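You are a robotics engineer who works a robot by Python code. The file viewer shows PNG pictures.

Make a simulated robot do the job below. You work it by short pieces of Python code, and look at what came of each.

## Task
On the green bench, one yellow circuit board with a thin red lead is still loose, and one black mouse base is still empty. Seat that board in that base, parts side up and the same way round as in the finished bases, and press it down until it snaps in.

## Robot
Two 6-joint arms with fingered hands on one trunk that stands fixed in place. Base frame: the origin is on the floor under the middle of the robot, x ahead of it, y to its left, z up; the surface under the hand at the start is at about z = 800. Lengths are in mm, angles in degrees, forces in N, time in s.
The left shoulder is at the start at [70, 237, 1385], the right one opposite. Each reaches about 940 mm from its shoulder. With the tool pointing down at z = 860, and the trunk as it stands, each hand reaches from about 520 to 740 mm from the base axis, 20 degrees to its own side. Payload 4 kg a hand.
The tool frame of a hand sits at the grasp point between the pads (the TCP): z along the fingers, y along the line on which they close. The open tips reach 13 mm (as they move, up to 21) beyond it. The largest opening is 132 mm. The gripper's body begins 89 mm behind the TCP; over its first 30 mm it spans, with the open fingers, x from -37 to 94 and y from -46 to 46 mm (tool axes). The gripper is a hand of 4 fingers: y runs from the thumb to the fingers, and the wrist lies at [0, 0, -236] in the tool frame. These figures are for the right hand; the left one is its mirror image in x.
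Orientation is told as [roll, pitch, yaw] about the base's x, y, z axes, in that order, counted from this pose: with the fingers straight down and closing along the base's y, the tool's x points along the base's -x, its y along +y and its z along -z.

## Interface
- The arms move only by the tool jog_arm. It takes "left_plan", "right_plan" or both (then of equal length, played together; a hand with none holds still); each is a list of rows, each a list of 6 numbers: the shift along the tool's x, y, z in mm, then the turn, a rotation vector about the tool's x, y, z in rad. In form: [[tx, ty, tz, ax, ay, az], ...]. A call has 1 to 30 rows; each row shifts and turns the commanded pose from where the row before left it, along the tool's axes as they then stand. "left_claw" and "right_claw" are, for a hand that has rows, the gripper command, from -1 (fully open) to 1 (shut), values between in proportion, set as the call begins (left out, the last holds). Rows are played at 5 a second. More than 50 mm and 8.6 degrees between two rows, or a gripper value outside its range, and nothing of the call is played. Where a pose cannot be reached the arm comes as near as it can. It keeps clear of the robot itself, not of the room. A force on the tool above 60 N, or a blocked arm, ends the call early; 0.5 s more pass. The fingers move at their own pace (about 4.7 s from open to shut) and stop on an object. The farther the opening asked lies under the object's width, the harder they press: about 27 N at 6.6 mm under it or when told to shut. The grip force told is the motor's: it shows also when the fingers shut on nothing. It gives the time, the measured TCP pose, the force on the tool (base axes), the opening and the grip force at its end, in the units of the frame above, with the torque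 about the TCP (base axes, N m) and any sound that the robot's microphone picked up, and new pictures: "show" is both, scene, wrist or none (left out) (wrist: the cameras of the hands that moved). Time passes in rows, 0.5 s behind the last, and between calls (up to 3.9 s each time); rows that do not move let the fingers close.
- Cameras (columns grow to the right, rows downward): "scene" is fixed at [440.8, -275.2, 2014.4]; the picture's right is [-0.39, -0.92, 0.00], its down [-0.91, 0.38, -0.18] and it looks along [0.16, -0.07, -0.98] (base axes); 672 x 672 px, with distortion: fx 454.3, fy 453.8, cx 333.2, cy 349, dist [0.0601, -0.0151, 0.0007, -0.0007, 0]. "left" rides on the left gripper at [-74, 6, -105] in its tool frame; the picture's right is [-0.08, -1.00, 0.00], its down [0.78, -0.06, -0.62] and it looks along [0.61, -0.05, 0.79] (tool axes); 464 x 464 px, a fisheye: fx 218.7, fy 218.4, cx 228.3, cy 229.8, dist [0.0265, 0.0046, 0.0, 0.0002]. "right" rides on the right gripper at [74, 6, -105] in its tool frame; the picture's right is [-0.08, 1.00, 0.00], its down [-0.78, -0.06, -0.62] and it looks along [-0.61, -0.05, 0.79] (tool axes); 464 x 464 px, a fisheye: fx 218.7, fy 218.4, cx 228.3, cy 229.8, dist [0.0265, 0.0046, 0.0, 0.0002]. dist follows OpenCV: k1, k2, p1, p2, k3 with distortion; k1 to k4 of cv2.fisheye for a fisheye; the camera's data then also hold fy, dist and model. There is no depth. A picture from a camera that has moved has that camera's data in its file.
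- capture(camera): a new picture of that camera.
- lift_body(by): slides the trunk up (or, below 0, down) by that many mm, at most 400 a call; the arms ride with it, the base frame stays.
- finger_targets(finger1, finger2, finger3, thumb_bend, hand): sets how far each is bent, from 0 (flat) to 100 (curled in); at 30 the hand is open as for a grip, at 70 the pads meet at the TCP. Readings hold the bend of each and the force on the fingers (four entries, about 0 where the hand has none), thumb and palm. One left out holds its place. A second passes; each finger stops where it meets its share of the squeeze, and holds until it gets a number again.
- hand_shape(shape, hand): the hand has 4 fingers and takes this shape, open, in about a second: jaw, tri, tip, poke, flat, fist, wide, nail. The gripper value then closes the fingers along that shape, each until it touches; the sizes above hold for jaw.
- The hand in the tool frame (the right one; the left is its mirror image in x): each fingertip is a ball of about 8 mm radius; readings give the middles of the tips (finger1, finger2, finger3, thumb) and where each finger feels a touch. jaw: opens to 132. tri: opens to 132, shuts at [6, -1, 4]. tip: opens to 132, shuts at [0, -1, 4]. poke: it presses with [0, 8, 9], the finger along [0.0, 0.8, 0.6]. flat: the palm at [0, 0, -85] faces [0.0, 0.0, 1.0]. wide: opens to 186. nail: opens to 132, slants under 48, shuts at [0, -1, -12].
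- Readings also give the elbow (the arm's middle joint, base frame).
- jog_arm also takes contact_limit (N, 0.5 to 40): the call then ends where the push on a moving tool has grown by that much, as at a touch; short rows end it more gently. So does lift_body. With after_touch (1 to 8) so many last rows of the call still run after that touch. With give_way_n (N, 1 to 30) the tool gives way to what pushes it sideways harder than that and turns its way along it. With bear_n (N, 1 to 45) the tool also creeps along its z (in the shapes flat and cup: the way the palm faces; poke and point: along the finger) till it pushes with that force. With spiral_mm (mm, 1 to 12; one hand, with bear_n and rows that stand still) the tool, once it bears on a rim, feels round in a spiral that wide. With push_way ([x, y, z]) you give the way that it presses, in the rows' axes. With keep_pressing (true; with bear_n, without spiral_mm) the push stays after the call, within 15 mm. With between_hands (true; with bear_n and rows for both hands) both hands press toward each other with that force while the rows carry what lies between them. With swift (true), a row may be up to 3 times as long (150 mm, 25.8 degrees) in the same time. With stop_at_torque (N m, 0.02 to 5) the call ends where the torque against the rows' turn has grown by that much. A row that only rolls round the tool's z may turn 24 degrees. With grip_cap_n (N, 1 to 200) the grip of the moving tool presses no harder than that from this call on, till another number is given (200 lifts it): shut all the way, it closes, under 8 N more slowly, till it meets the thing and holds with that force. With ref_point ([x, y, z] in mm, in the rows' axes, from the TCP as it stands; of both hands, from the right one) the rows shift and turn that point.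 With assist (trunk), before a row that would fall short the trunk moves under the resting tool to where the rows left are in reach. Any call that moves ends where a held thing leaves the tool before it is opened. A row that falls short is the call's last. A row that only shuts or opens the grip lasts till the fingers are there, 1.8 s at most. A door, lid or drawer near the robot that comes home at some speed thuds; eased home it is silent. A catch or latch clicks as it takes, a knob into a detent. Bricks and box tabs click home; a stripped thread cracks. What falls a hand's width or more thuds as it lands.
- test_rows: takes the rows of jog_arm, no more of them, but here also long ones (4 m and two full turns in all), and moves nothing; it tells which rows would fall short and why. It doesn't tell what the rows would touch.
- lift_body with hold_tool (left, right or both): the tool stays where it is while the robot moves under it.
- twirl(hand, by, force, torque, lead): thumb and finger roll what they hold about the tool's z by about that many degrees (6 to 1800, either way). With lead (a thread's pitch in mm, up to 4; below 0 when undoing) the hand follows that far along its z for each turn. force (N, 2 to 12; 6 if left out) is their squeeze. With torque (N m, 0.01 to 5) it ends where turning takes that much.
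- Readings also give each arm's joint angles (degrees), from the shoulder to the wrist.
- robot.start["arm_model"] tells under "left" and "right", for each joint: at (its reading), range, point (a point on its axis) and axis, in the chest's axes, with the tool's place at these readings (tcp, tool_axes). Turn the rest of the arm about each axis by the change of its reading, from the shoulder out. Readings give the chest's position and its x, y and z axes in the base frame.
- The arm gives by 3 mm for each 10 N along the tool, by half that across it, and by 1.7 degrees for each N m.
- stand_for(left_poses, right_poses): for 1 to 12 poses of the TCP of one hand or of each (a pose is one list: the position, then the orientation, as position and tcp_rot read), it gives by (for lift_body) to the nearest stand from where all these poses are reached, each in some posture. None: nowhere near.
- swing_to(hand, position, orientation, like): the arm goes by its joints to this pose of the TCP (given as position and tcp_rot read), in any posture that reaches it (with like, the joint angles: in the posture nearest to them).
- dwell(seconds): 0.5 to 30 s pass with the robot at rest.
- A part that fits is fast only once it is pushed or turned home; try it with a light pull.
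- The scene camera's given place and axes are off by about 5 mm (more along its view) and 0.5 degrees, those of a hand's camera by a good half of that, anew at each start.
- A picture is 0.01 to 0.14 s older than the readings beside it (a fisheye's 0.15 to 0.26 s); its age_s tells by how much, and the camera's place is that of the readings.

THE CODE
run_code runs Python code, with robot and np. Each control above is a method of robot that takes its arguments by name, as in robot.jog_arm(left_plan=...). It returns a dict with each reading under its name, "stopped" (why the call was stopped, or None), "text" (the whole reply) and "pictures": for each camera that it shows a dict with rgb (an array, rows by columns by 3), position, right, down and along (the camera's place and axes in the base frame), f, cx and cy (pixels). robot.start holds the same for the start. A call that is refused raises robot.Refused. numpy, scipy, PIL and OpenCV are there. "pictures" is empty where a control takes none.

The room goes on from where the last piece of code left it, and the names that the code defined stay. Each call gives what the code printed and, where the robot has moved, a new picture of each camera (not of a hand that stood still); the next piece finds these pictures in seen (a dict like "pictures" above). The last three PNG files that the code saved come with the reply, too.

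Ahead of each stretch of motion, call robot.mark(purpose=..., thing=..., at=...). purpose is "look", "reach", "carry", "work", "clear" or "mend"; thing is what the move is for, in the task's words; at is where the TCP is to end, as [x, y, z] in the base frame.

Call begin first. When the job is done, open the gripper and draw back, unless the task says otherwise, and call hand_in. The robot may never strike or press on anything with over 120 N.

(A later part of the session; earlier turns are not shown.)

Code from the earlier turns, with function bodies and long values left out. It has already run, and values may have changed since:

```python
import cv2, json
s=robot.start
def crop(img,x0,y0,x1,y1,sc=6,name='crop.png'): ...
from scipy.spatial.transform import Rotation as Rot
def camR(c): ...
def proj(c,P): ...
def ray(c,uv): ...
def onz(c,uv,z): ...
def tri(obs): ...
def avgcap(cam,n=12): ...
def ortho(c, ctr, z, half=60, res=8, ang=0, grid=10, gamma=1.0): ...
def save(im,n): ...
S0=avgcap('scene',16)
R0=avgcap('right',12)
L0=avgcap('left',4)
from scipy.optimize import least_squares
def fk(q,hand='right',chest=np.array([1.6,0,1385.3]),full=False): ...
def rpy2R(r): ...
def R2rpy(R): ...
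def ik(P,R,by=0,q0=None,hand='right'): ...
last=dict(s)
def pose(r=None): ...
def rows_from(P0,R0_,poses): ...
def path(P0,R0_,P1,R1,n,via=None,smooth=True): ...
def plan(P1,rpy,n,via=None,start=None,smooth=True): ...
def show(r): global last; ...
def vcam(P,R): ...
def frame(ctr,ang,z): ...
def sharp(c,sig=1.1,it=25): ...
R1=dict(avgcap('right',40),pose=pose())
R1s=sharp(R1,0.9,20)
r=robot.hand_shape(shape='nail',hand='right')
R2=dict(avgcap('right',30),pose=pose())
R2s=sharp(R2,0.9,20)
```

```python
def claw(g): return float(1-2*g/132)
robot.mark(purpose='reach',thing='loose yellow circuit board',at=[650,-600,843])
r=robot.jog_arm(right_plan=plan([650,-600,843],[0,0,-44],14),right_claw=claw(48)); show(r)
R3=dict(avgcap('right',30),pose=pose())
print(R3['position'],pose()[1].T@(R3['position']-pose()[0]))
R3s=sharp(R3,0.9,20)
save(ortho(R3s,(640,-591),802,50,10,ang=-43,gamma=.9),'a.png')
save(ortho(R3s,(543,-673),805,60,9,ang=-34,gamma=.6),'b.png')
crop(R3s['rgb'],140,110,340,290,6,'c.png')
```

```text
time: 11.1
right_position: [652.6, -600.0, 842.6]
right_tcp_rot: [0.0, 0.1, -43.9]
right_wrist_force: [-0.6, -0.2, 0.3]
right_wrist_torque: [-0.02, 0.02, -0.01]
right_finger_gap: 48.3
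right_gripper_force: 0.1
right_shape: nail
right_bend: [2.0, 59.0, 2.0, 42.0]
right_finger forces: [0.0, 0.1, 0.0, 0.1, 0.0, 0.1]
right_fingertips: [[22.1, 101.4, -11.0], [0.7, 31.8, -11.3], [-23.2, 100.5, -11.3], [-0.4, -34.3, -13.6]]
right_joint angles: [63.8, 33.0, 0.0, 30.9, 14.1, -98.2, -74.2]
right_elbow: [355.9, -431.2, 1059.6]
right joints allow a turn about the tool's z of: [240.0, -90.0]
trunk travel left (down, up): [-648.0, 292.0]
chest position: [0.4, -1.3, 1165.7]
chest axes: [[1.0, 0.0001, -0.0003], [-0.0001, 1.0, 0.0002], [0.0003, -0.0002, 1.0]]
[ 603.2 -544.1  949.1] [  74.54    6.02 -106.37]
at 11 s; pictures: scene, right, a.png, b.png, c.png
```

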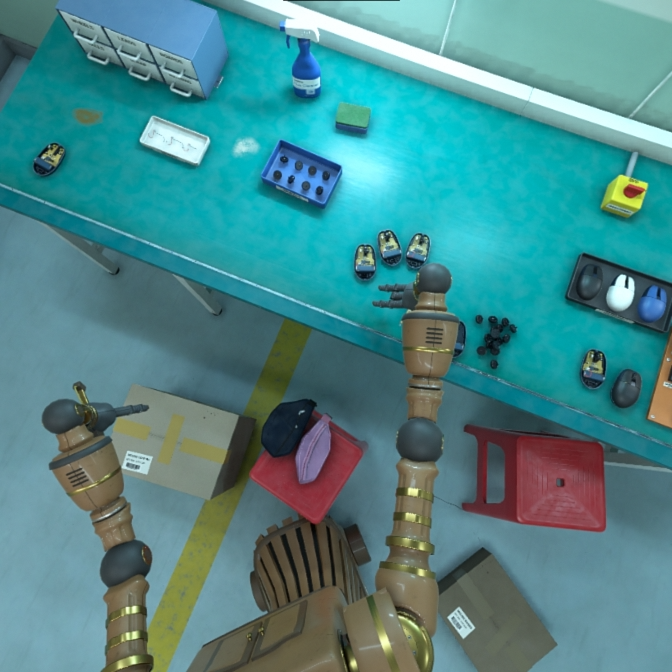

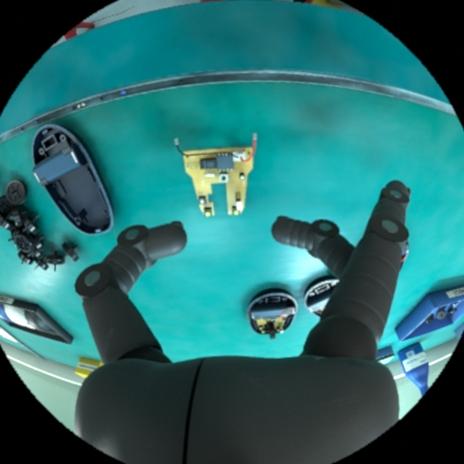

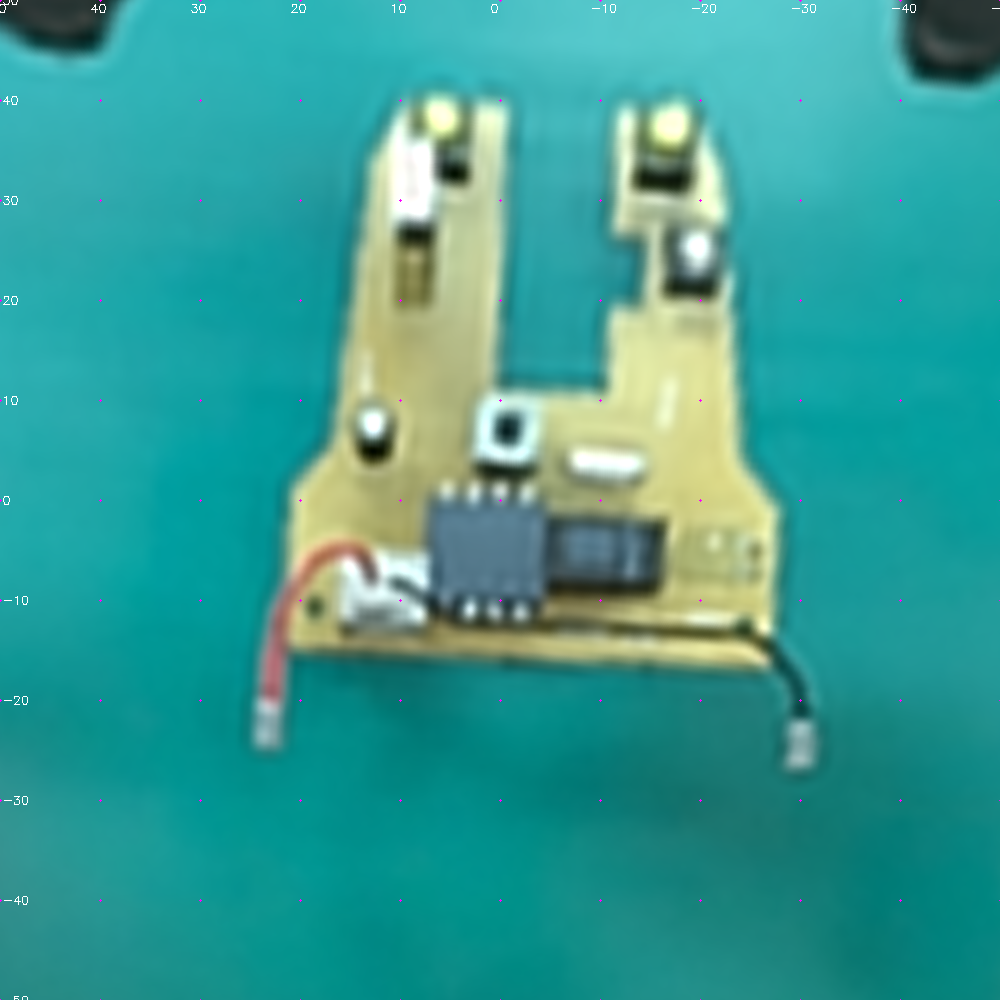

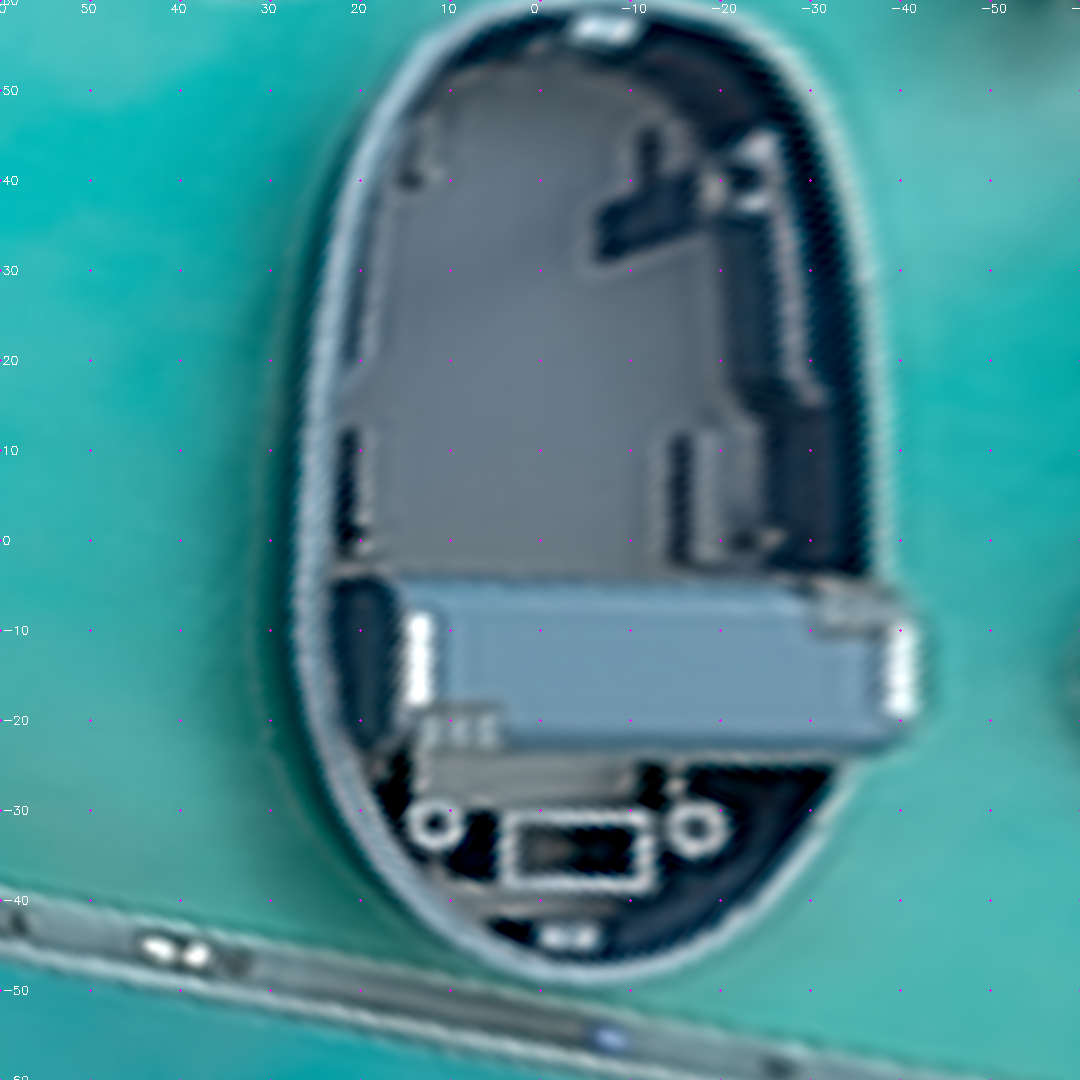

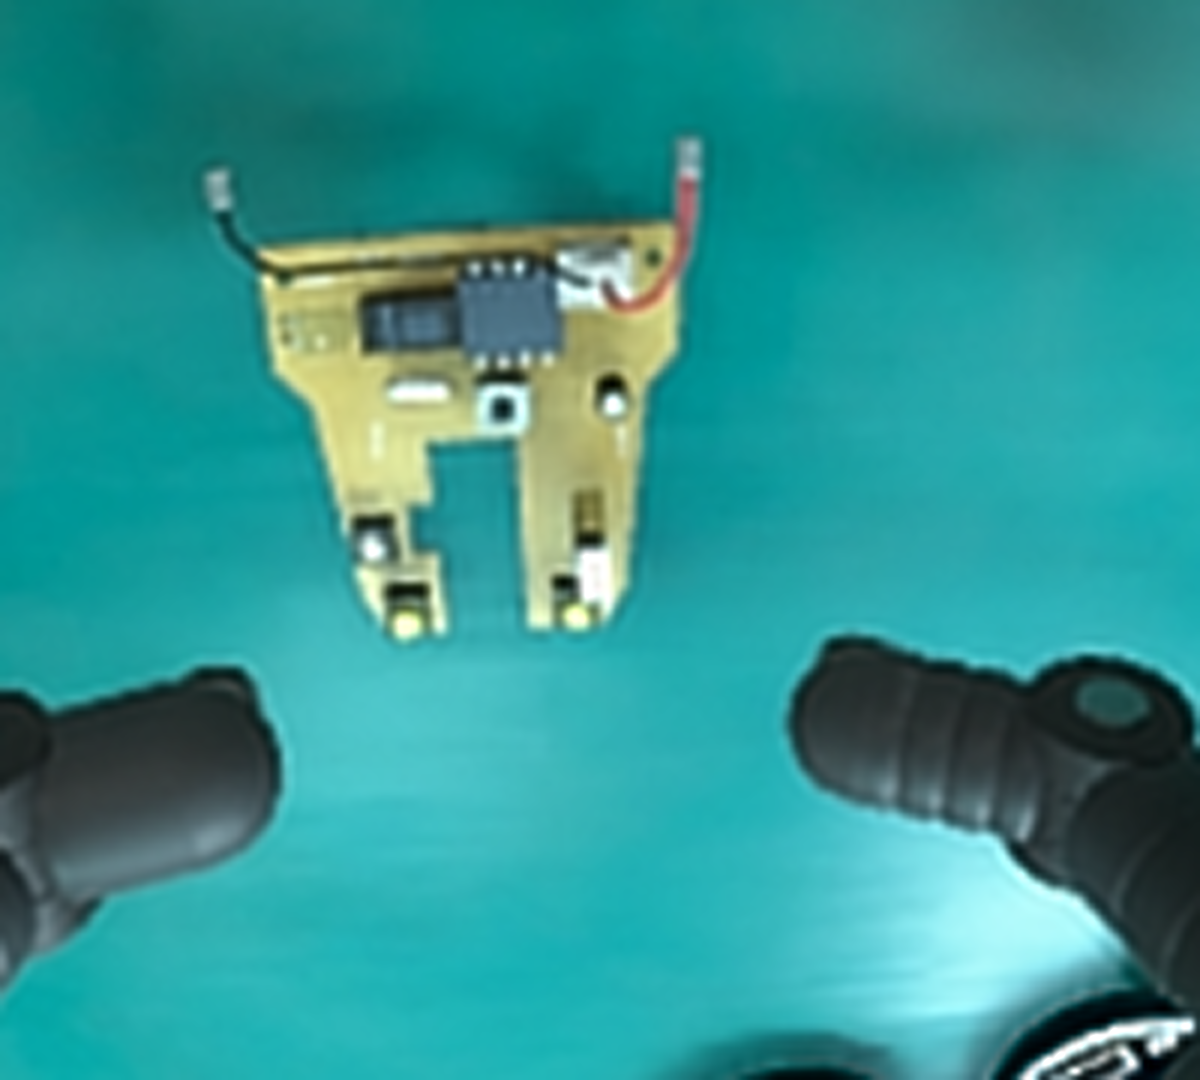

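```python
def opx(c,ctr,z,half,res,ang):
    F=frame(ctr,ang,z)
    return lambda x,y:proj(c,F([(half-y/res,half-x/res)])[0])
def loc(P,ctr,ang):
    a=np.radians(ang); d=np.asarray(P)[...,:2]-np.array(ctr[:2])
    return np.stack([d@[np.cos(a),np.sin(a)],d@[-np.sin(a),np.cos(a)],np.asarray(P)[...,2]],-1)
b1=opx(R1,(543,-673),805,60,9,-34); b3=opx(R3,(543,-673),805,60,9,-34)
basef={'bossL':((412,837),(436,823)),'bossR':((673,843),(696,828)),'rect':((541,858),(577,851)),'tabrear':((541,946),(569,937)),'tabfront':((558,38),(604,28)),
'contL':((306,641),(419,660)),'contR':((785,652),(902,668)),'pinRbase':((744,562),(745,541)),'pegLbase':((432,208),(409,181)),'postbase':((632,292),(600,263)),'posttop1':((642,184),(750,198)),'posttop2':((643,137),(760,148)),'ribRend':((795,425),(818,398)),'ribRfront':((737,143),(768,140)),'padRfront':((718,455),(708,432))}
for k,(p,q) in basef.items():
    P,e=tri([(R1,b1(*p)),(R3,b3(*q))]); print(k,loc(P,(543,-673),-34),e)
b1o=opx(R1,(543,-673),805,60,9,-34)
P,e=tri([(R1,b1(213,992)),(R3,b3(159,948))]); print('strip',P,e)
P,e=tri([(R1,b1(252,997)),(R3,b3(196,955))]); print('strip',P,e)
p1=opx(R1,(640,-591),802,50,10,-43);p2=opx(R2,(640,-591),802,50,10,-43); p3=opx(R3,(640,-591),802,50,10,-43)
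boardf={'holeR':((746,637),(744,626)),'cornR':((783,692),(773,668)),'cornL':((279,667),(285,648)),'slotR':((609,410),(608,391)),'xtal':((594,478),(606,463)),'btn':((468,436),(507,428)),'cap':((317,430),(373,422)),'enc':((281,168),(415,182)),'swL':((386,122),(440,116)),'swR':((621,129),(670,124)),'swM':((660,261),(696,248)),'blk':((672,741),(801,744)),'shoulderR':((786,530),(779,508))}
for k,(p,q) in boardf.items():
    P,e=tri([(R2,p2(*p)),(R3,p3(*q))]); print(k,loc(P,(640,-591),-43),e)
# fingertips overlay
def overlay(c,r,x0,y0,x1,y1,sc=6,name='c.png',gamma=.7):
    im=cv2.resize(c['rgb'][y0:y1,x0:x1],None,fx=sc,fy=sc,interpolation=cv2.INTER_CUBIC); im=(255*(im/255.)**gamma).astype(np.uint8)
    P,R=pose(r)
    for t in np.array(r['right_fingertips'])[[1,3]]:
        W=P+R@t; uv=proj(c,W); rad=8/np.linalg.norm(W-c['position'])*c['f']
        cv2.circle(im,tuple(((uv-[x0,y0]+.5)*sc).astype(int)),int(rad*sc),(255,0,0),1)
    save(im,name)
overlay(R3s,last,100,190,360,300,6,'c.png',.5)
crop(R3s['rgb'],240,270,350,350,10,'b.png')
```

```text
bossL [-32.37  13.72 806.74] [array([-0.97,  1.24]), array([-0.07, -1.48])]
bossR [-32.93 -15.03 806.45] [array([-0.95,  1.31]), array([-0.07, -1.38])]
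rect [-35.18  -0.44 808.1 ] [array([-0.85,  1.12]), array([-0.07, -1.25])]
tabrear [-44.64  -0.44 807.29] [array([-0.86,  1.1 ]), array([-0.09, -1.22])]
tabfront [ 53.64  -2.18 808.99] [array([-0.5 ,  0.95]), array([ 0.04, -1.06])]
contL [-14.91  23.86 816.16] [array([-0.79,  1.08]), array([-0.02, -1.33])]
contR [-15.79 -25.76 815.84] [array([-0.84,  1.29]), array([-0.03, -1.29])]
pinRbase [ -0.88 -23.16 803.97] [array([-0.69,  1.09]), array([-0.01, -1.14])]
pegLbase [ 40.51  12.11 801.47] [array([-0.48,  0.84]), array([ 0.03, -0.99])]
postbase [ 31.65 -10.75 800.34] [array([-0.48,  0.83]), array([ 0.02, -0.91])]
posttop1 [ 32.86 -10.85 815.33] [array([-0.48,  0.86]), array([ 0.03, -0.94])]
posttop2 [ 37.5  -10.95 815.96] [array([-0.58,  1.07]), array([ 0.04, -1.15])]
ribRend [ 14.12 -28.74 805.68] [array([-0.97,  1.65]), array([ 0.01, -1.69])]
ribRfront [ 42.63 -21.68 807.75] [array([-0.29,  0.52]), array([ 0.02, -0.56])]
padRfront [ 11.66 -20.34 802.81] [array([-0.58,  0.95]), array([ 0.01, -1.01])]
strip [ 524.52 -615.06  797.47] [array([-1.12,  1.23]), array([-0.09, -1.68])]
strip [ 521.44 -618.37  797.34] [array([-0.99,  1.1 ]), array([-0.08, -1.47])]
holeR [-13.02 -24.35 801.7 ] [array([-0.32,  0.41]), array([ 0.04, -0.7 ])]
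cornR [-17.51 -27.37 800.73] [array([-0.68,  0.87]), array([ 0.06, -1.47])]
cornL [-15.96  21.58 802.61] [array([-0.59,  0.69]), array([ 0.13, -1.37])]
slotR [ 10.03 -10.65 801.91] [array([-0.45,  0.68]), array([ 0.06, -1.12])]
xtal [  2.34 -10.28 803.26] [array([-0.44,  0.62]), array([ 0.06, -1.05])]
btn [  4.65  -0.31 806.12] [array([-0.36,  0.52]), array([ 0.05, -0.9 ])]
cap [  4.27  12.66 807.94] [array([-0.43,  0.6 ]), array([ 0.07, -1.09])]
enc [ 23.24   8.6  815.35] [array([-0.14,  0.23]), array([ 0.02, -0.39])]
swL [ 33.89   6.2  807.78] [array([-0.26,  0.45]), array([ 0.03, -0.74])]
swR [ 33.66 -15.98 807.11] [array([-0.23,  0.41]), array([ 0.03, -0.63])]
swM [ 22.15 -18.69 805.77] [array([-0.39,  0.65]), array([ 0.04, -1.02])]
blk [-28.24 -26.57 814.38] [array([-0.68,  0.81]), array([ 0.06, -1.45])]
shoulderR [ -1.47 -27.89 801.14] [array([-0.56,  0.8 ]), array([ 0.05, -1.29])]
at 11 s; pictures: c.png, b.png
```

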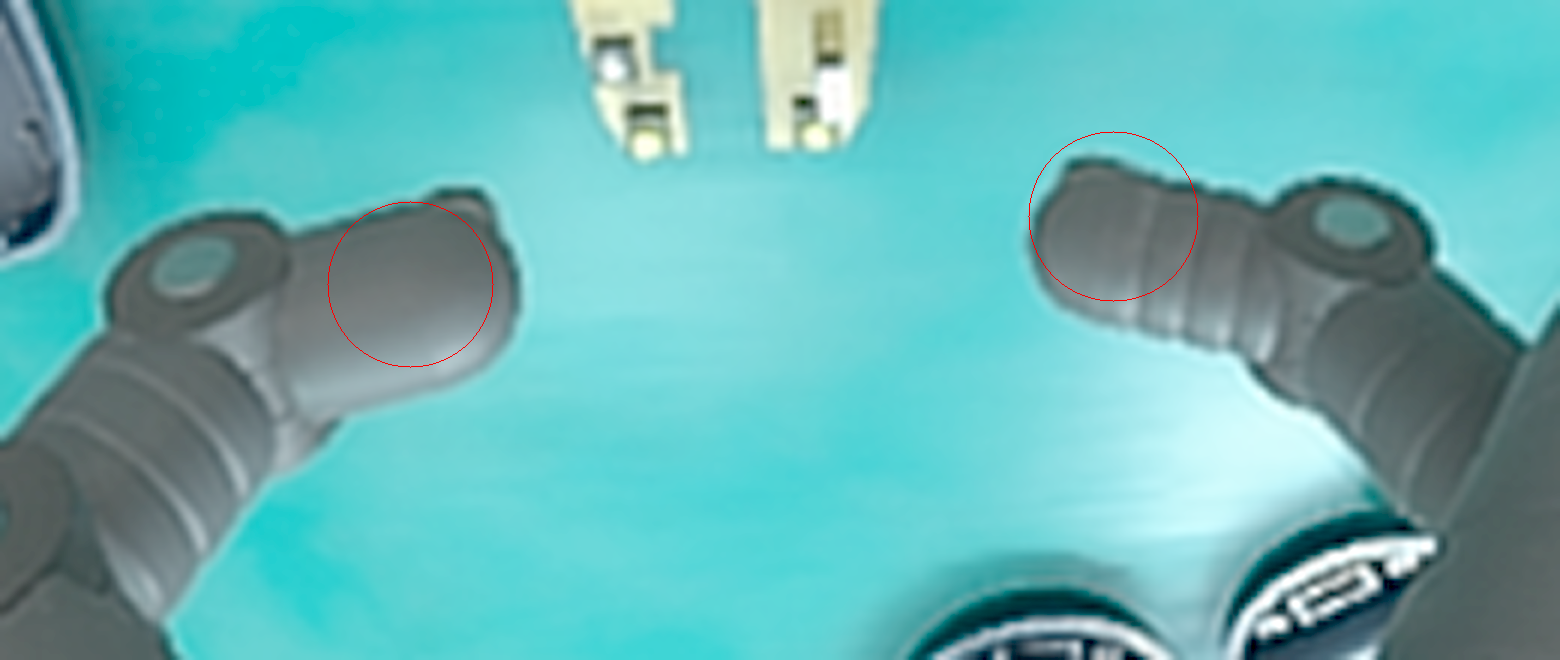

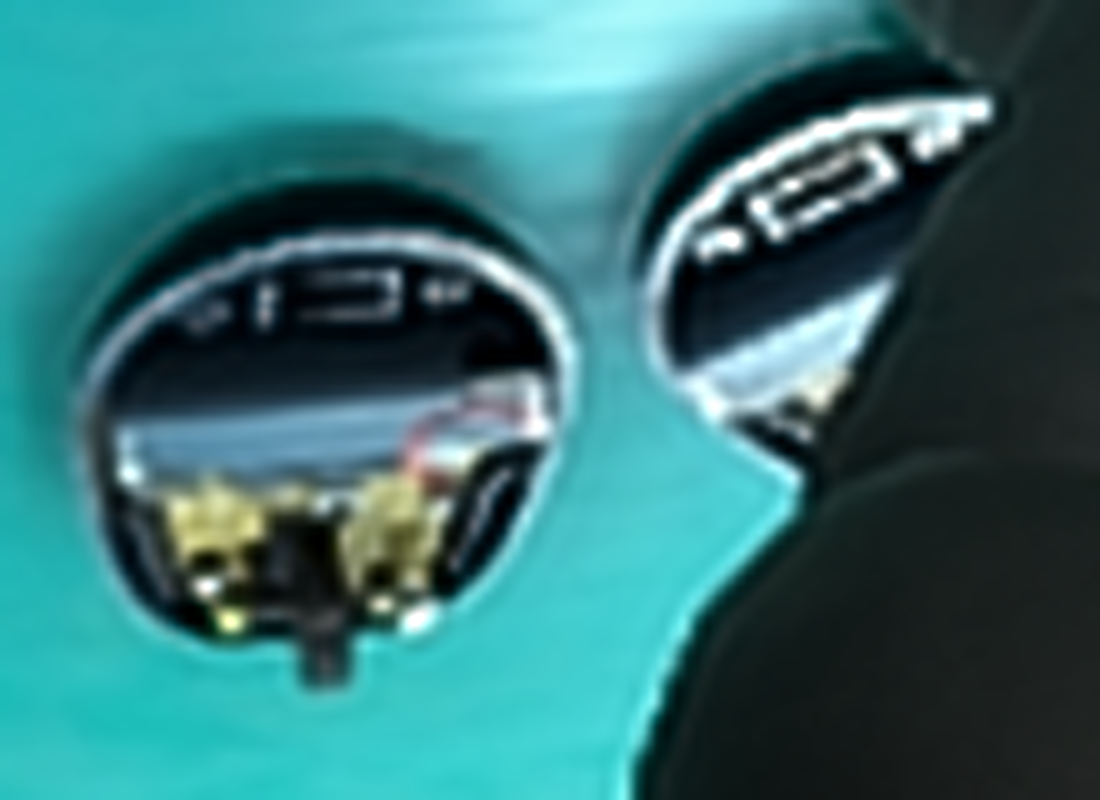

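```python
def toolpt(c,uv,x):
    P,R=c['pose']; o=R.T@(c['position']-P); d=R.T@ray(c,uv)[0]
    return o+d*(x-o[0])/d[0]
print('nail thumb',[toolpt(R3,uv,x) for uv,x in (((131.5,233.8),10),((92,278),11))])
print('nail finger',[toolpt(R3,uv,x) for uv,x in (((324.7,226.3),9),)])
print('jaw thumb',[toolpt(R1,uv,x) for uv,x in (((107.5,233),10),((105.5,271.5),11))])
print('jaw f1',[toolpt(R1,uv,x) for uv,x in (((363,185),32),((376.5,221.5),33))])
print('wide f1',[toolpt(R3,uv,x) for uv,x in (((397,194),32),((390,226),33))])
print('nail edges',[toolpt(R3,uv,x) for uv,x in (((180,222),4),((181.5,226),-4),((278,216.5),4))])
print('thumb inner', toolpt(R3,(186.3,238),0),'finger inner',toolpt(R3,(271.3,229),0))
g=lambda c,x0,y0,x1,y1,sc:(255*(cv2.resize(c['rgb'][y0:y1,x0:x1],None,fx=sc,fy=sc,interpolation=cv2.INTER_CUBIC)/255.)**.55).astype(np.uint8)
save(np.vstack([g(R2s,60,160,420,370,3),g(R3s,60,160,420,370,3)]),'a.png')
# bundle adjustment
def mkcam(c,dP,dr,m):
    # reported camera pose, corrected by a mount offset m (camera axes) and a pose noise dP, dr (base axes)
    A=camR(c); d=dict(c); A2=Rot.from_rotvec(m[3:]).as_matrix()@A@Rot.from_rotvec(dr).as_matrix().T
    d['position']=c['position']+A.T@m[:3]+dP; d['right'],d['down'],d['along']=A2; return d
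def bundle(views,obs,sp=.5,sr=.1,spx=.25,extra=None):
    names=list(obs); vn=list(views)
    X0=np.array([tri([(views[v],uv) for v,uv in obs[n].items()])[0] for n in names])
    def unpack(x):
        m=x[:6]; cams={v:mkcam(views[v],x[6+6*i:9+6*i],x[9+6*i:12+6*i],m) for i,v in enumerate(vn)}
        return m,cams,x[6+6*len(vn):].reshape(-1,3)
    I={v:[i for i,n in enumerate(names) if v in obs[n]] for v in vn}; U={v:np.array([obs[names[i]][v] for i in I[v]]) for v in vn}
    def f(x):
        m,cams,X=unpack(x); res=[m[:3]/2.,m[3:]/np.radians(.25)]
        for i,v in enumerate(vn):
            res+= [x[6+6*i:9+6*i]/sp,x[9+6*i:12+6*i]/np.radians(sr),((proj(cams[v],X[I[v]])-U[v])/spx).ravel()]
        if extra: res.append(extra(dict(zip(names,X))))
        return np.concatenate(res)
    r=least_squares(f,np.r_[np.zeros(6+6*len(vn)),X0.ravel()],loss='soft_l1',f_scale=2,x_scale='jac')
    m,cams,X=unpack(r.x); cov=np.linalg.inv(r.jac.T@r.jac)
    print('mount',m[:3],np.degrees(m[3:]),'sd',np.sqrt(np.diag(cov))[:3],'cost',r.cost, 'dP',r.x[6:6+6*len(vn)].reshape(-1,6)[:,:3])
    return m,cams,dict(zip(names,X))
obs={}
for k,(p,q) in basef.items():
    if k not in('ribRend','ribRfront'): obs['B'+k]={'1':b1(*p),'3':b3(*q)}
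obs['s1']={'1':b1(213,992),'3':b3(159,948)}; obs['s2']={'1':b1(252,997),'3':b3(196,955)}
for k,(p,q) in boardf.items(): obs['P'+k]={'2':p2(*p),'3':p3(*q)}
gray=lambda c:cv2.cvtColor(c['rgb'],cv2.COLOR_RGB2GRAY)
def lk(a,b,uv):
    return cv2.calcOpticalFlowPyrLK(gray(a),gray(b),np.float32([uv]),None,winSize=(11,11),maxLevel=1)[0][0]
for k in ('BbossL','BbossR','Btabfront','BcontL','BcontR','s1'): obs[k]['2']=lk(R1,R2,obs[k]['1'])
for k in ('Pxtal','Penc','PswR','Pblk'): obs[k]['1']=lk(R2,R1,obs[k]['2'])
views={'1':R1,'2':R2,'3':R3}
m,cams,X=bundle(views,obs)
for k,v in X.items(): print(k,loc(v,(543,-673),-34) if k[0]!='P' else loc(v,(640,-591),-43))
```

```text
nail thumb [array([ 10.  , -50.5 , -22.13]), array([ 11.  , -59.58, -53.73])]
nail finger [array([  9.  ,  49.11, -24.48])]
jaw thumb [array([ 10.  , -66.51, -19.87]), array([ 11.  , -53.35, -49.3 ])]
jaw f1 [array([ 32.  ,  63.52, -25.37]), array([ 33.  ,  52.63, -53.95])]
wide f1 [array([ 32.  ,  79.7 , -33.13]), array([ 33.  ,  58.32, -56.63])]
nail edges [array([  4.  , -27.47,  -6.07]), array([ -4.  , -29.48,   0.86]), array([ 4.  , 28.4 , -6.79])]
thumb inner [  0.   -22.96 -16.  ] finger inner [  0.    23.81 -12.65]
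mount [-1.79 -0.64 -0.52] [-0.21  0.19 -0.02] sd [1.55 1.99 1.99] cost 14.738458601950438 dP [[ 0.34 -0.09  0.06]
 [-0.23 -0.08 -0.22]
 [-0.1   0.17  0.15]]
BbossL [-33.68  11.47 806.9 ]
BbossR [-34.4  -17.08 806.89]
Brect [-36.54  -2.58 808.41]
Btabrear [-45.97  -2.55 807.61]
Btabfront [ 52.23  -4.72 808.79]
BcontL [-16.19  21.57 816.25]
BcontR [-17.23 -27.82 816.37]
BpinRbase [ -2.4  -25.34 804.33]
BpegLbase [ 39.17   9.59 801.28]
Bpostbase [ 30.17 -13.15 800.41]
Bposttop1 [ 31.37 -13.21 815.46]
Bposttop2 [ 36.01 -13.33 816.05]
BpadRfront [ 10.13 -22.6  803.09]
s1 [-49.    35.55 797.55]
s2 [-49.72  31.07 797.41]
PholeR [-13.56 -26.9  799.88]
PcornR [-17.99 -29.96 799.04]
PcornL [-16.1   19.7  800.19]
PslotR [  9.97 -13.09 799.77]
Pxtal [  2.12 -12.68 801.22]
Pbtn [  4.58  -2.57 803.88]
Pcap [  4.36  10.63 805.52]
Penc [ 23.62   6.48 813.  ]
PswL [ 34.33   4.01 805.27]
PswR [ 33.85 -18.53 804.9 ]
PswM [ 22.18 -21.25 803.72]
Pblk [-28.85 -29.14 812.74]
PshoulderR [ -1.79 -30.52 799.34]
at 11 s; pictures: a.png
```

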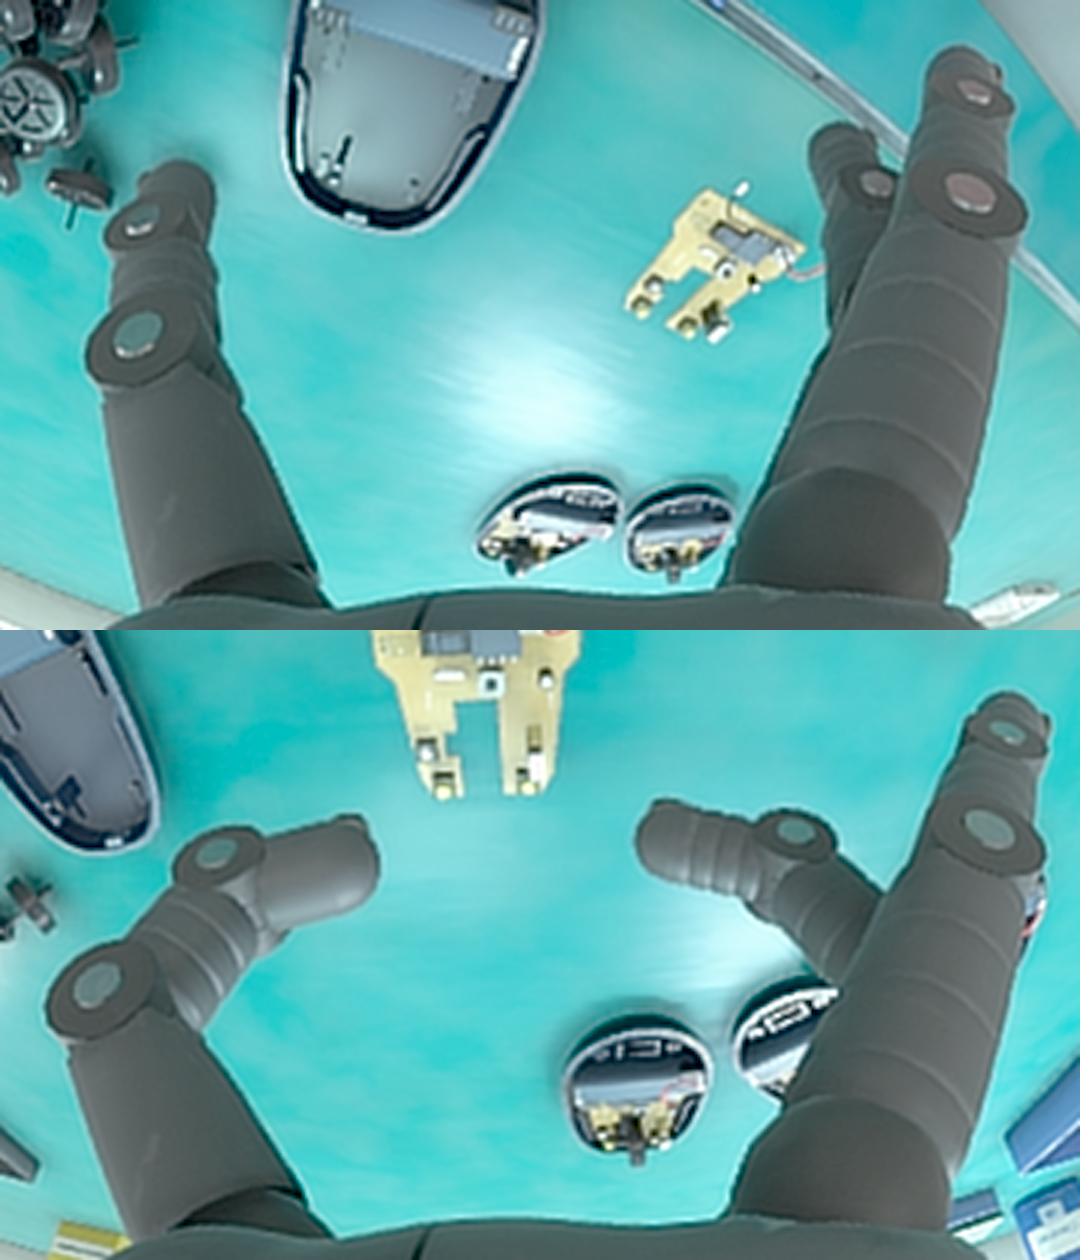

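```python
R2['rd']=dict(right_fingertips=[[22.4,100.0,-8.8],[0.0,73.9,4.9],[-23.4,99.2,-9.4],[1.2,-75.9,4.6]]); R3['rd']=last
print(X['Penc'])
robot.mark(purpose='reach',thing='loose yellow circuit board',at=[662,-602,814])
r=robot.finger_targets(finger2=65,thumb_bend=65,hand='right'); show(r)
def grab(n=30):
    c=dict(avgcap('right',n),pose=pose(),rd=last)
    print('cam',c['position'],pose()[1].T@(c['position']-pose()[0]))
    return c,sharp(c,.9,20)
R4,R4s=grab()
overlay(R4s,last,140,130,320,300,6,'c.png',.5)
```

```text
[ 661.7  -602.37  813.  ]
time: 12.3
right_position: [652.2, -599.6, 843.1]
right_tcp_rot: [0.0, 0.0, -43.9]
right_wrist_force: [-0.2, -1.1, -0.2]
right_mean force: [0.09, -0.41, 0.24]
right_wrist_torque: [0.01, 0.01, -0.03]
right_finger_gap: 97.9
right_gripper_force: 0.1
right_shape: fingers
right_bend: [2.0, 69.0, 2.0, 66.0]
right_finger forces: [0.1, 0.0, 0.1, 0.0, 0.0, 0.0]
right_fingertips: [[22.1, 101.4, -11.0], [0.2, 12.9, -1.0], [-23.2, 100.5, -11.3], [-0.6, -8.3, -4.4]]
right_joint angles: [63.4, 33.0, 0.0, 31.6, 14.3, -98.5, -74.1]
right_elbow: [353.8, -432.6, 1060.4]
trunk travel left (down, up): [-648.0, 292.0]
chest position: [0.5, -1.2, 1165.7]
chest axes: [[1.0, 0.0001, -0.0004], [-0.0001, 1.0, 0.0001], [0.0004, -0.0001, 1.0]]
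cam [ 602.7 -543.6  949.5] [  74.5     6.03 -106.4 ]
at 12 s; pictures: scene, right, c.png
```

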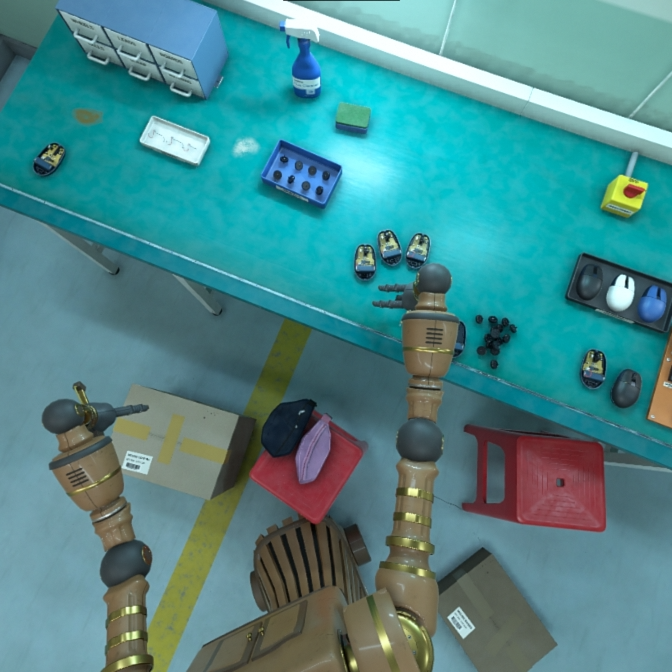

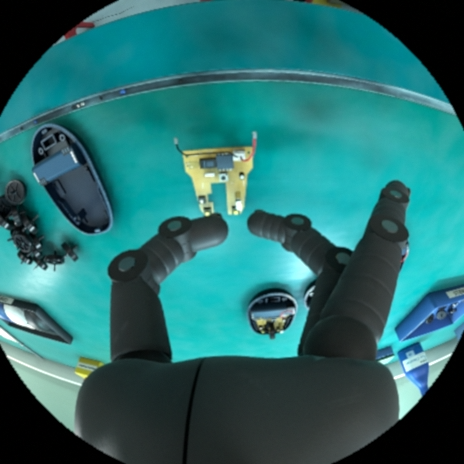

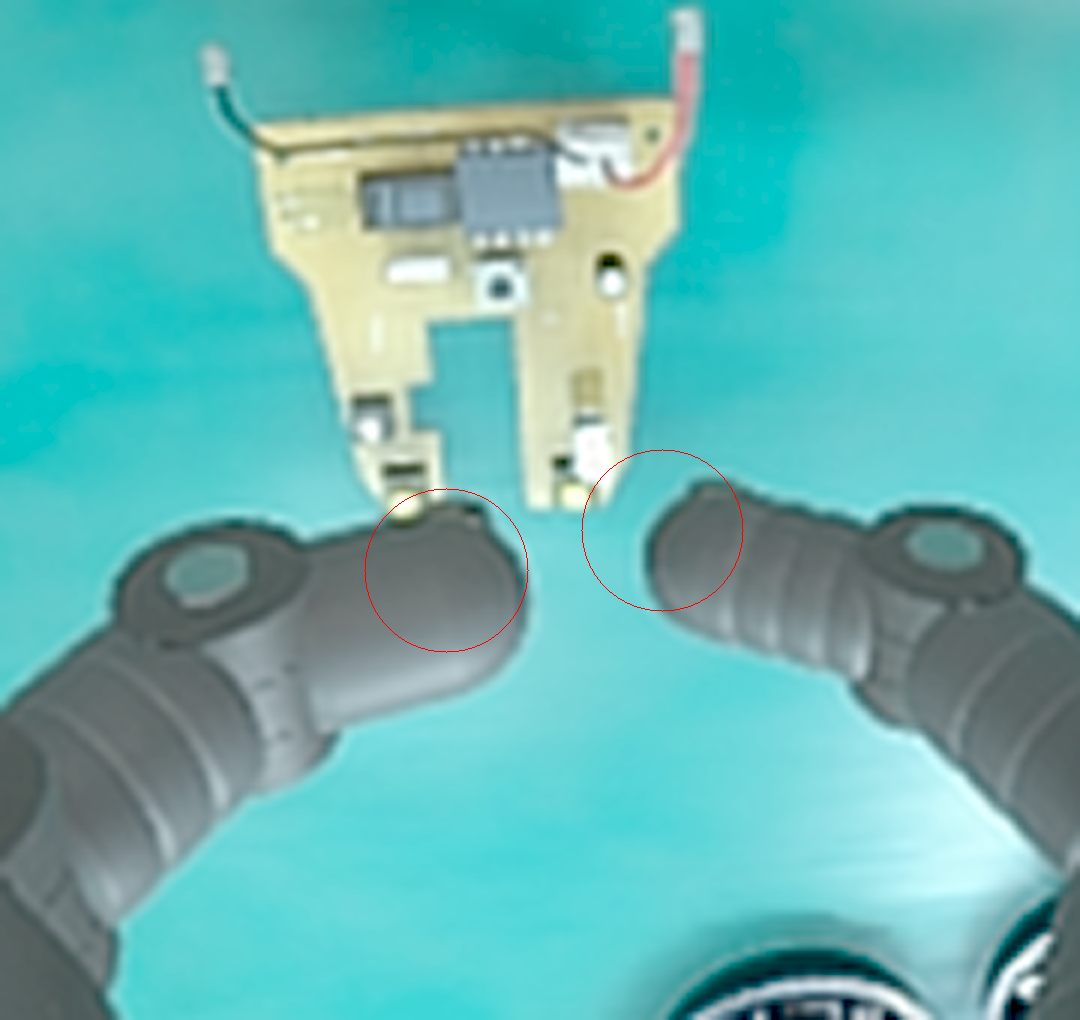

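```python
r=robot.dwell(seconds=0.5); show(r)
R4,R4s=grab()
overlay(R4s,last,140,130,320,300,6,'c.png',.5)
```

```text
time: 12.8
right_position: [652.2, -599.6, 843.1]
right_tcp_rot: [0.0, 0.0, -43.9]
right_wrist_force: [-0.9, -0.1, 0.0]
right_mean force: [0.07, 0.06, -0.32]
right_wrist_torque: [-0.01, 0.02, -0.01]
right_finger_gap: 101.7
right_gripper_force: 0.0
right_shape: fingers
right_bend: [2.0, 67.0, 2.0, 65.0]
right_finger forces: [0.0, 0.1, 0.1, 0.0, 0.1, 0.0]
right_fingertips: [[22.1, 101.4, -11.0], [-0.1, 14.0, 2.8], [-23.2, 100.5, -11.3], [0.0, -12.7, 0.1]]
right_joint angles: [63.4, 33.0, 0.0, 31.6, 14.3, -98.5, -74.1]
right_elbow: [353.8, -432.6, 1060.4]
trunk travel left (down, up): [-648.0, 292.0]
chest position: [0.5, -1.2, 1165.7]
chest axes: [[1.0, 0.0001, -0.0004], [-0.0001, 1.0, 0.0001], [0.0004, -0.0001, 1.0]]
cam [ 602.7 -543.6  949.5] [  74.5     6.03 -106.4 ]
at 13 s; pictures: scene, right, c.png
```

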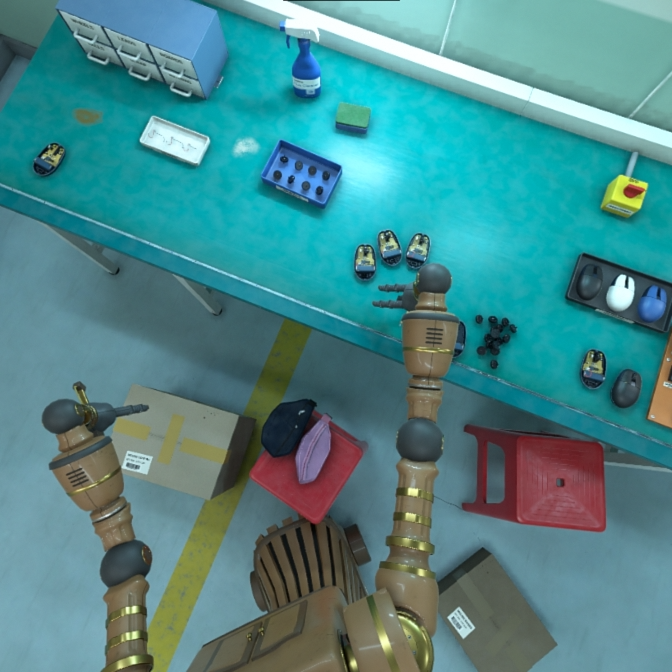

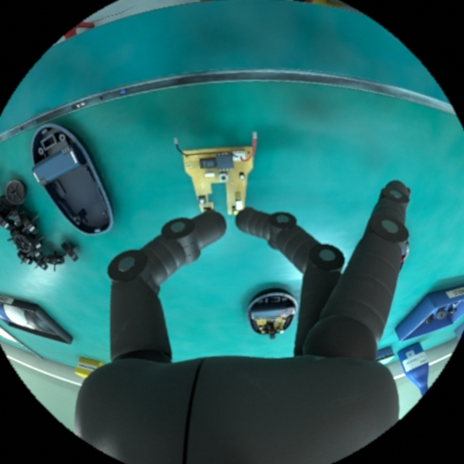

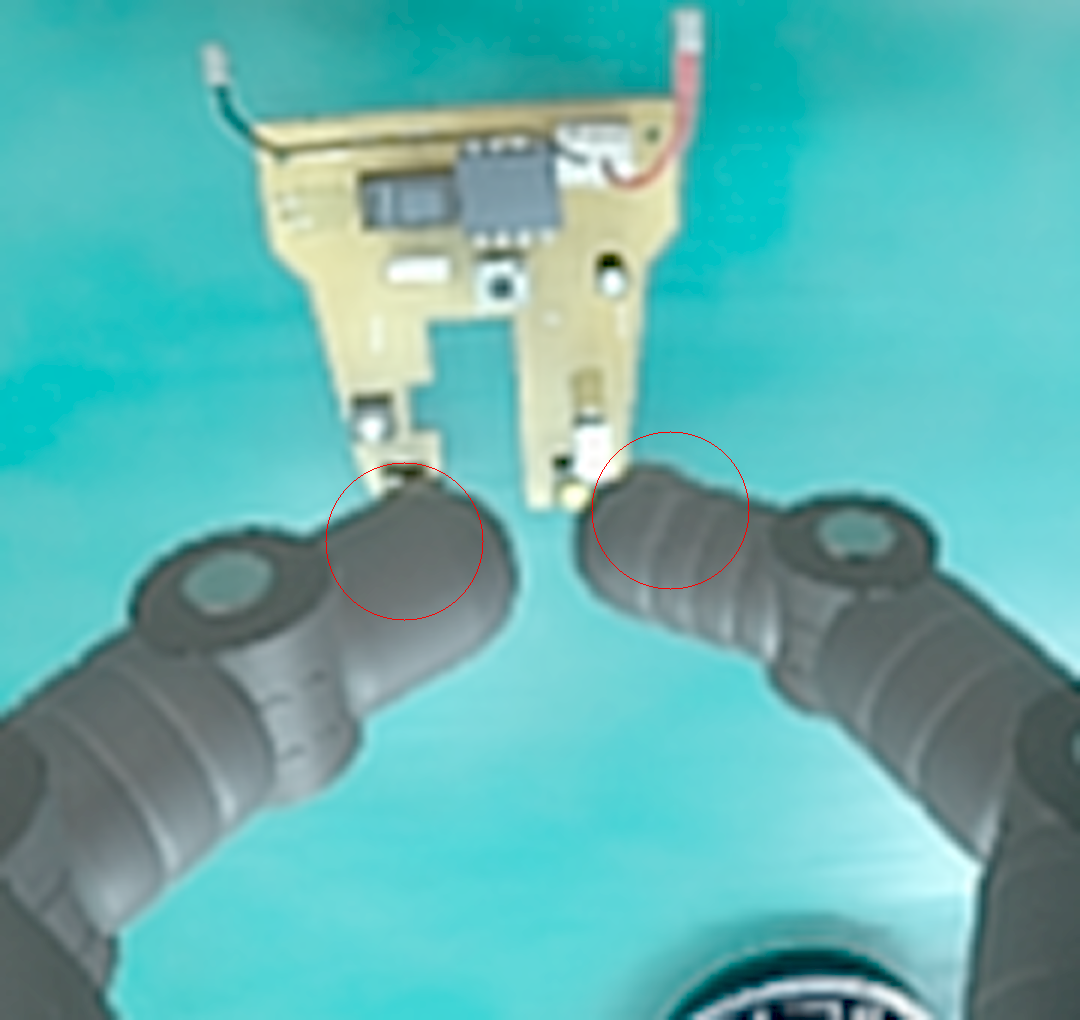

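```python
r=robot.dwell(seconds=1.0); show(r)
R4,R4s=grab()
overlay(R4s,last,140,130,320,300,6,'c.png',.5)
```

```text
time: 13.8
right_position: [652.2, -599.6, 843.1]
right_tcp_rot: [0.0, 0.0, -43.9]
right_wrist_force: [0.2, 0.0, 0.4]
right_mean force: [0.2, -0.05, 0.17]
right_wrist_torque: [0.02, -0.01, 0.01]
right_finger_gap: 106.6
right_gripper_force: 0.0
right_shape: fingers
right_bend: [2.0, 65.0, 2.0, 65.0]
right_finger forces: [0.0, 0.0, 0.0, 0.1, 0.0, 0.1]
right_fingertips: [[22.1, 101.4, -11.0], [0.2, 15.8, 4.3], [-23.2, 100.5, -11.3], [-0.7, -18.1, 3.1]]
right_joint angles: [63.4, 33.0, 0.0, 31.6, 14.3, -98.5, -74.1]
right_elbow: [353.8, -432.6, 1060.4]
trunk travel left (down, up): [-648.0, 292.0]
chest position: [0.5, -1.2, 1165.7]
chest axes: [[1.0, 0.0001, -0.0004], [-0.0001, 1.0, 0.0001], [0.0004, -0.0001, 1.0]]
cam [ 602.7 -543.6  949.5] [  74.5     6.03 -106.4 ]
at 14 s; pictures: scene, right, c.png
```

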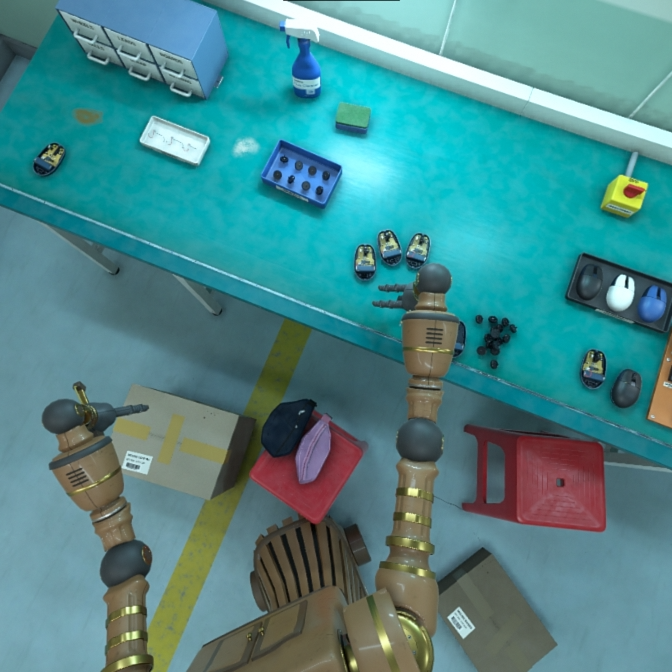

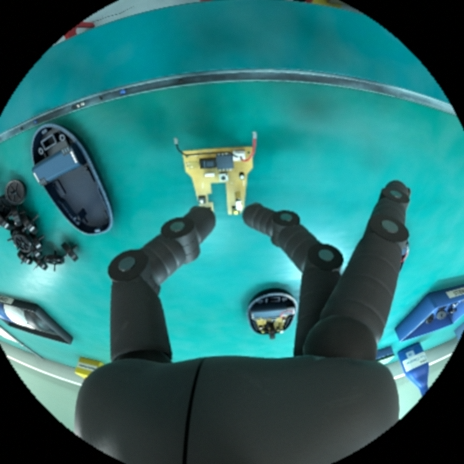

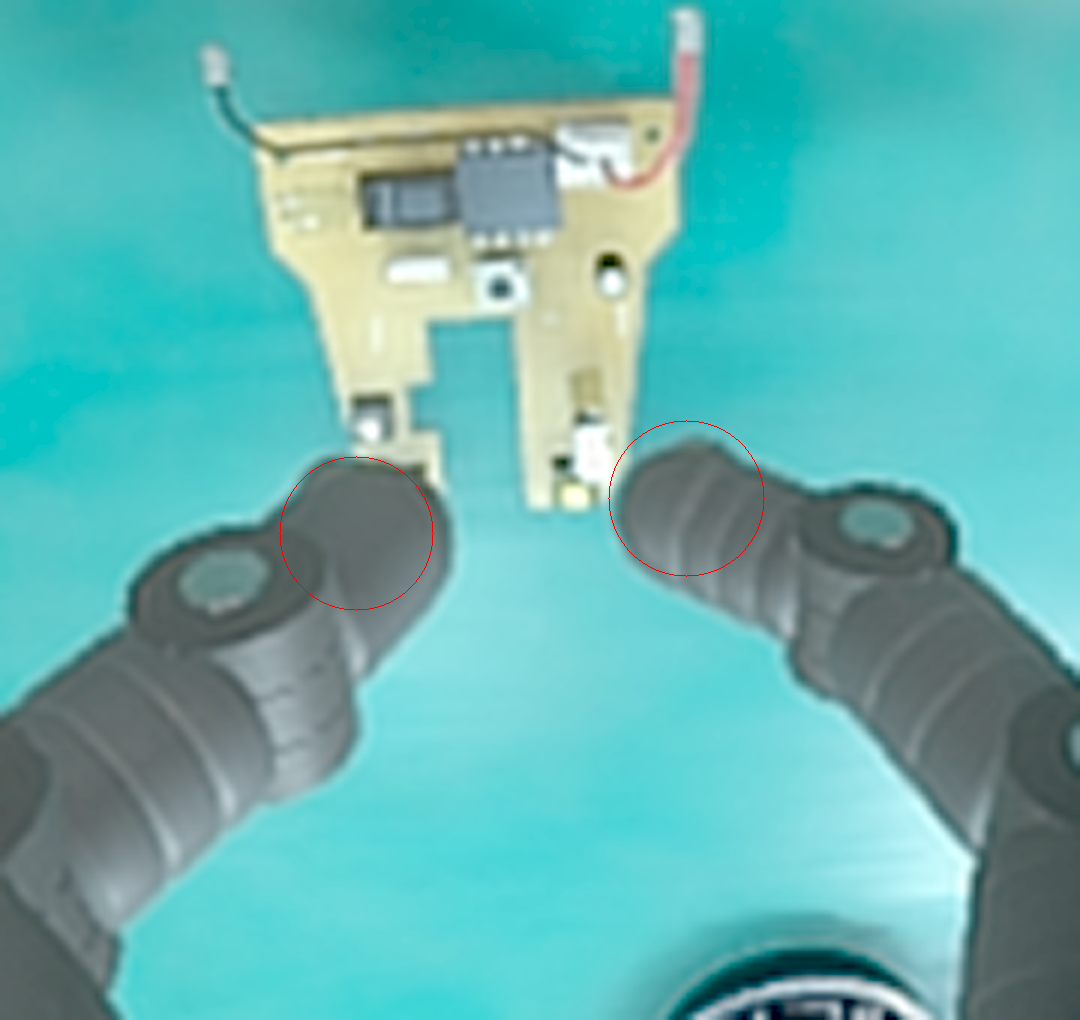

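```python
def edge_extreme(c,rows,x_from,x_to):
    # first green->dark edge going from x_from to x_to; returns subpixel points
    G=c['rgbf'][...,1]; out=[]; st=1 if x_to>x_from else -1
    for y in rows:
        xs=np.arange(x_from,x_to,st); v=G[y,xs]; hi=np.median(v[:3]); lo=np.percentile(v,15); t=(hi+lo)/2
        k=np.argmax(v<t)
        if k>0 and hi-lo>30: out.append((xs[k-1]+st*(v[k-1]-t)/(v[k-1]-v[k]),y))
    return np.array(out)
def tang(c,pts):
    R=c['pose'][1]; d=ray(c,pts)@R
    return d[:,1]/np.hypot(d[:,0],d[:,2]),np.degrees(np.arctan2(-d[:,0],d[:,2]))
for nm,c,rows,a,b in (('R1 thumb',R1,range(215,232,2),140,120),('R2 thumb',R2,range(215,232,2),140,120),('R2 f2',R2,range(204,222,2),320,340),('R1 f2',R1,range(204,222,2),320,340),('R4 thumb',R4,range(217,228,2),224,205),('R4 f2',R4,range(216,222,1),238,252)):
    t,an=tang(c,edge_extreme(c,rows,a,b)); print(nm,6+t*np.hypot(74.3,111),an)
def flat(X):
    z=lambda k:X[k][2]
    pl=[k for k in ('PholeR','PcornR','PcornL','PslotR','PshoulderR') if k in X]; mz=np.mean([z(k) for k in pl])
    return np.array([(z(k)-mz)/.3 for k in pl]+[(z('BbossL')-z('BbossR'))/.1,(z('BcontL')-z('BcontR'))/.1,(z('PswL')-z('PswR'))/.1])
save(np.hstack([ortho(sharp(R0,.9,15),(490,-760),805,90,4,gamma=.6),ortho(R1s,(490,-760),805,90,4,gamma=.6)]),'a.png')
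c3=dict(R3s,**{k:cams['3'][k] for k in ('position','right','down','along')})
hl=onz(cams['3'],p3(315,607),799.6); hr=onz(cams['3'],p3(744,626),799.6); O_P=(hl+hr)/2
print(O_P,np.linalg.norm(hl-hr),np.degrees(np.arctan2(*(hl-hr)[1::-1]))-90)
save(ortho(c3,frame(O_P,-45.5,0)([(20,0)])[0],799.6,40,12,ang=-45.5,grid=5),'b.png')
print({k:loc(v,O_P,-45.5) for k,v in X.items() if k[0]=='P'})
```

```text
R1 thumb [-64.83 -64.22 -63.71 -63.46 -63.36 -63.36 -63.38 -63.71 -64.19] [31.95 32.55 33.14 33.72 34.29 34.86 35.43 35.99 36.55]
R2 thumb [-64.4  -64.2  -63.92 -63.6  -63.63 -63.62 -63.65 -64.05 -64.4 ] [32.   32.58 33.16 33.75 34.32 34.89 35.46 36.02 36.58]
R2 f2 [66.92 65.78 65.28 65.12 65.06 65.12 65.37 65.88 66.24] [32.66 33.2  33.74 34.29 34.84 35.39 35.95 36.51 37.07]
R1 f2 [67.01 65.88 65.37 65.2  65.13 65.21 65.46 65.96 66.36] [32.64 33.17 33.72 34.26 34.81 35.37 35.92 36.49 37.05]
R4 thumb [-8.29 -8.27 -8.31 -8.51 -8.81 -9.49] [34.38 34.91 35.44 35.96 36.48 36.99]
R4 f2 [8.3  8.35 8.47 8.63 8.82 9.01] [34.57 34.83 35.1  35.37 35.63 35.9 ]
[ 627.21 -586.07  799.6 ] 43.64420721713431 -45.63428126703807
{'PholeR': array([  0.1 , -21.8 , 799.88]), 'PcornR': array([ -4.19, -25.05, 799.04]), 'PcornL': array([ -4.47,  24.65, 800.19]), 'PslotR': array([ 23.01,  -6.97, 799.77]), 'Pxtal': array([ 15.15,  -6.91, 801.22]), 'Pbtn': array([ 17.16,   3.29, 803.88]), 'Pcap': array([ 16.37,  16.47, 805.52]), 'Penc': array([ 35.79,  13.17, 813.  ]), 'PswL': array([ 46.6 ,  11.17, 805.27]), 'PswR': array([ 47.1 , -11.37, 804.9 ]), 'PswM': array([ 35.57, -14.6 , 803.72]), 'Pblk': array([-15.08, -24.7 , 812.74]), 'PshoulderR': array([ 12.02, -24.91, 799.34])}
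at 14 s; pictures: a.png, b.png
```

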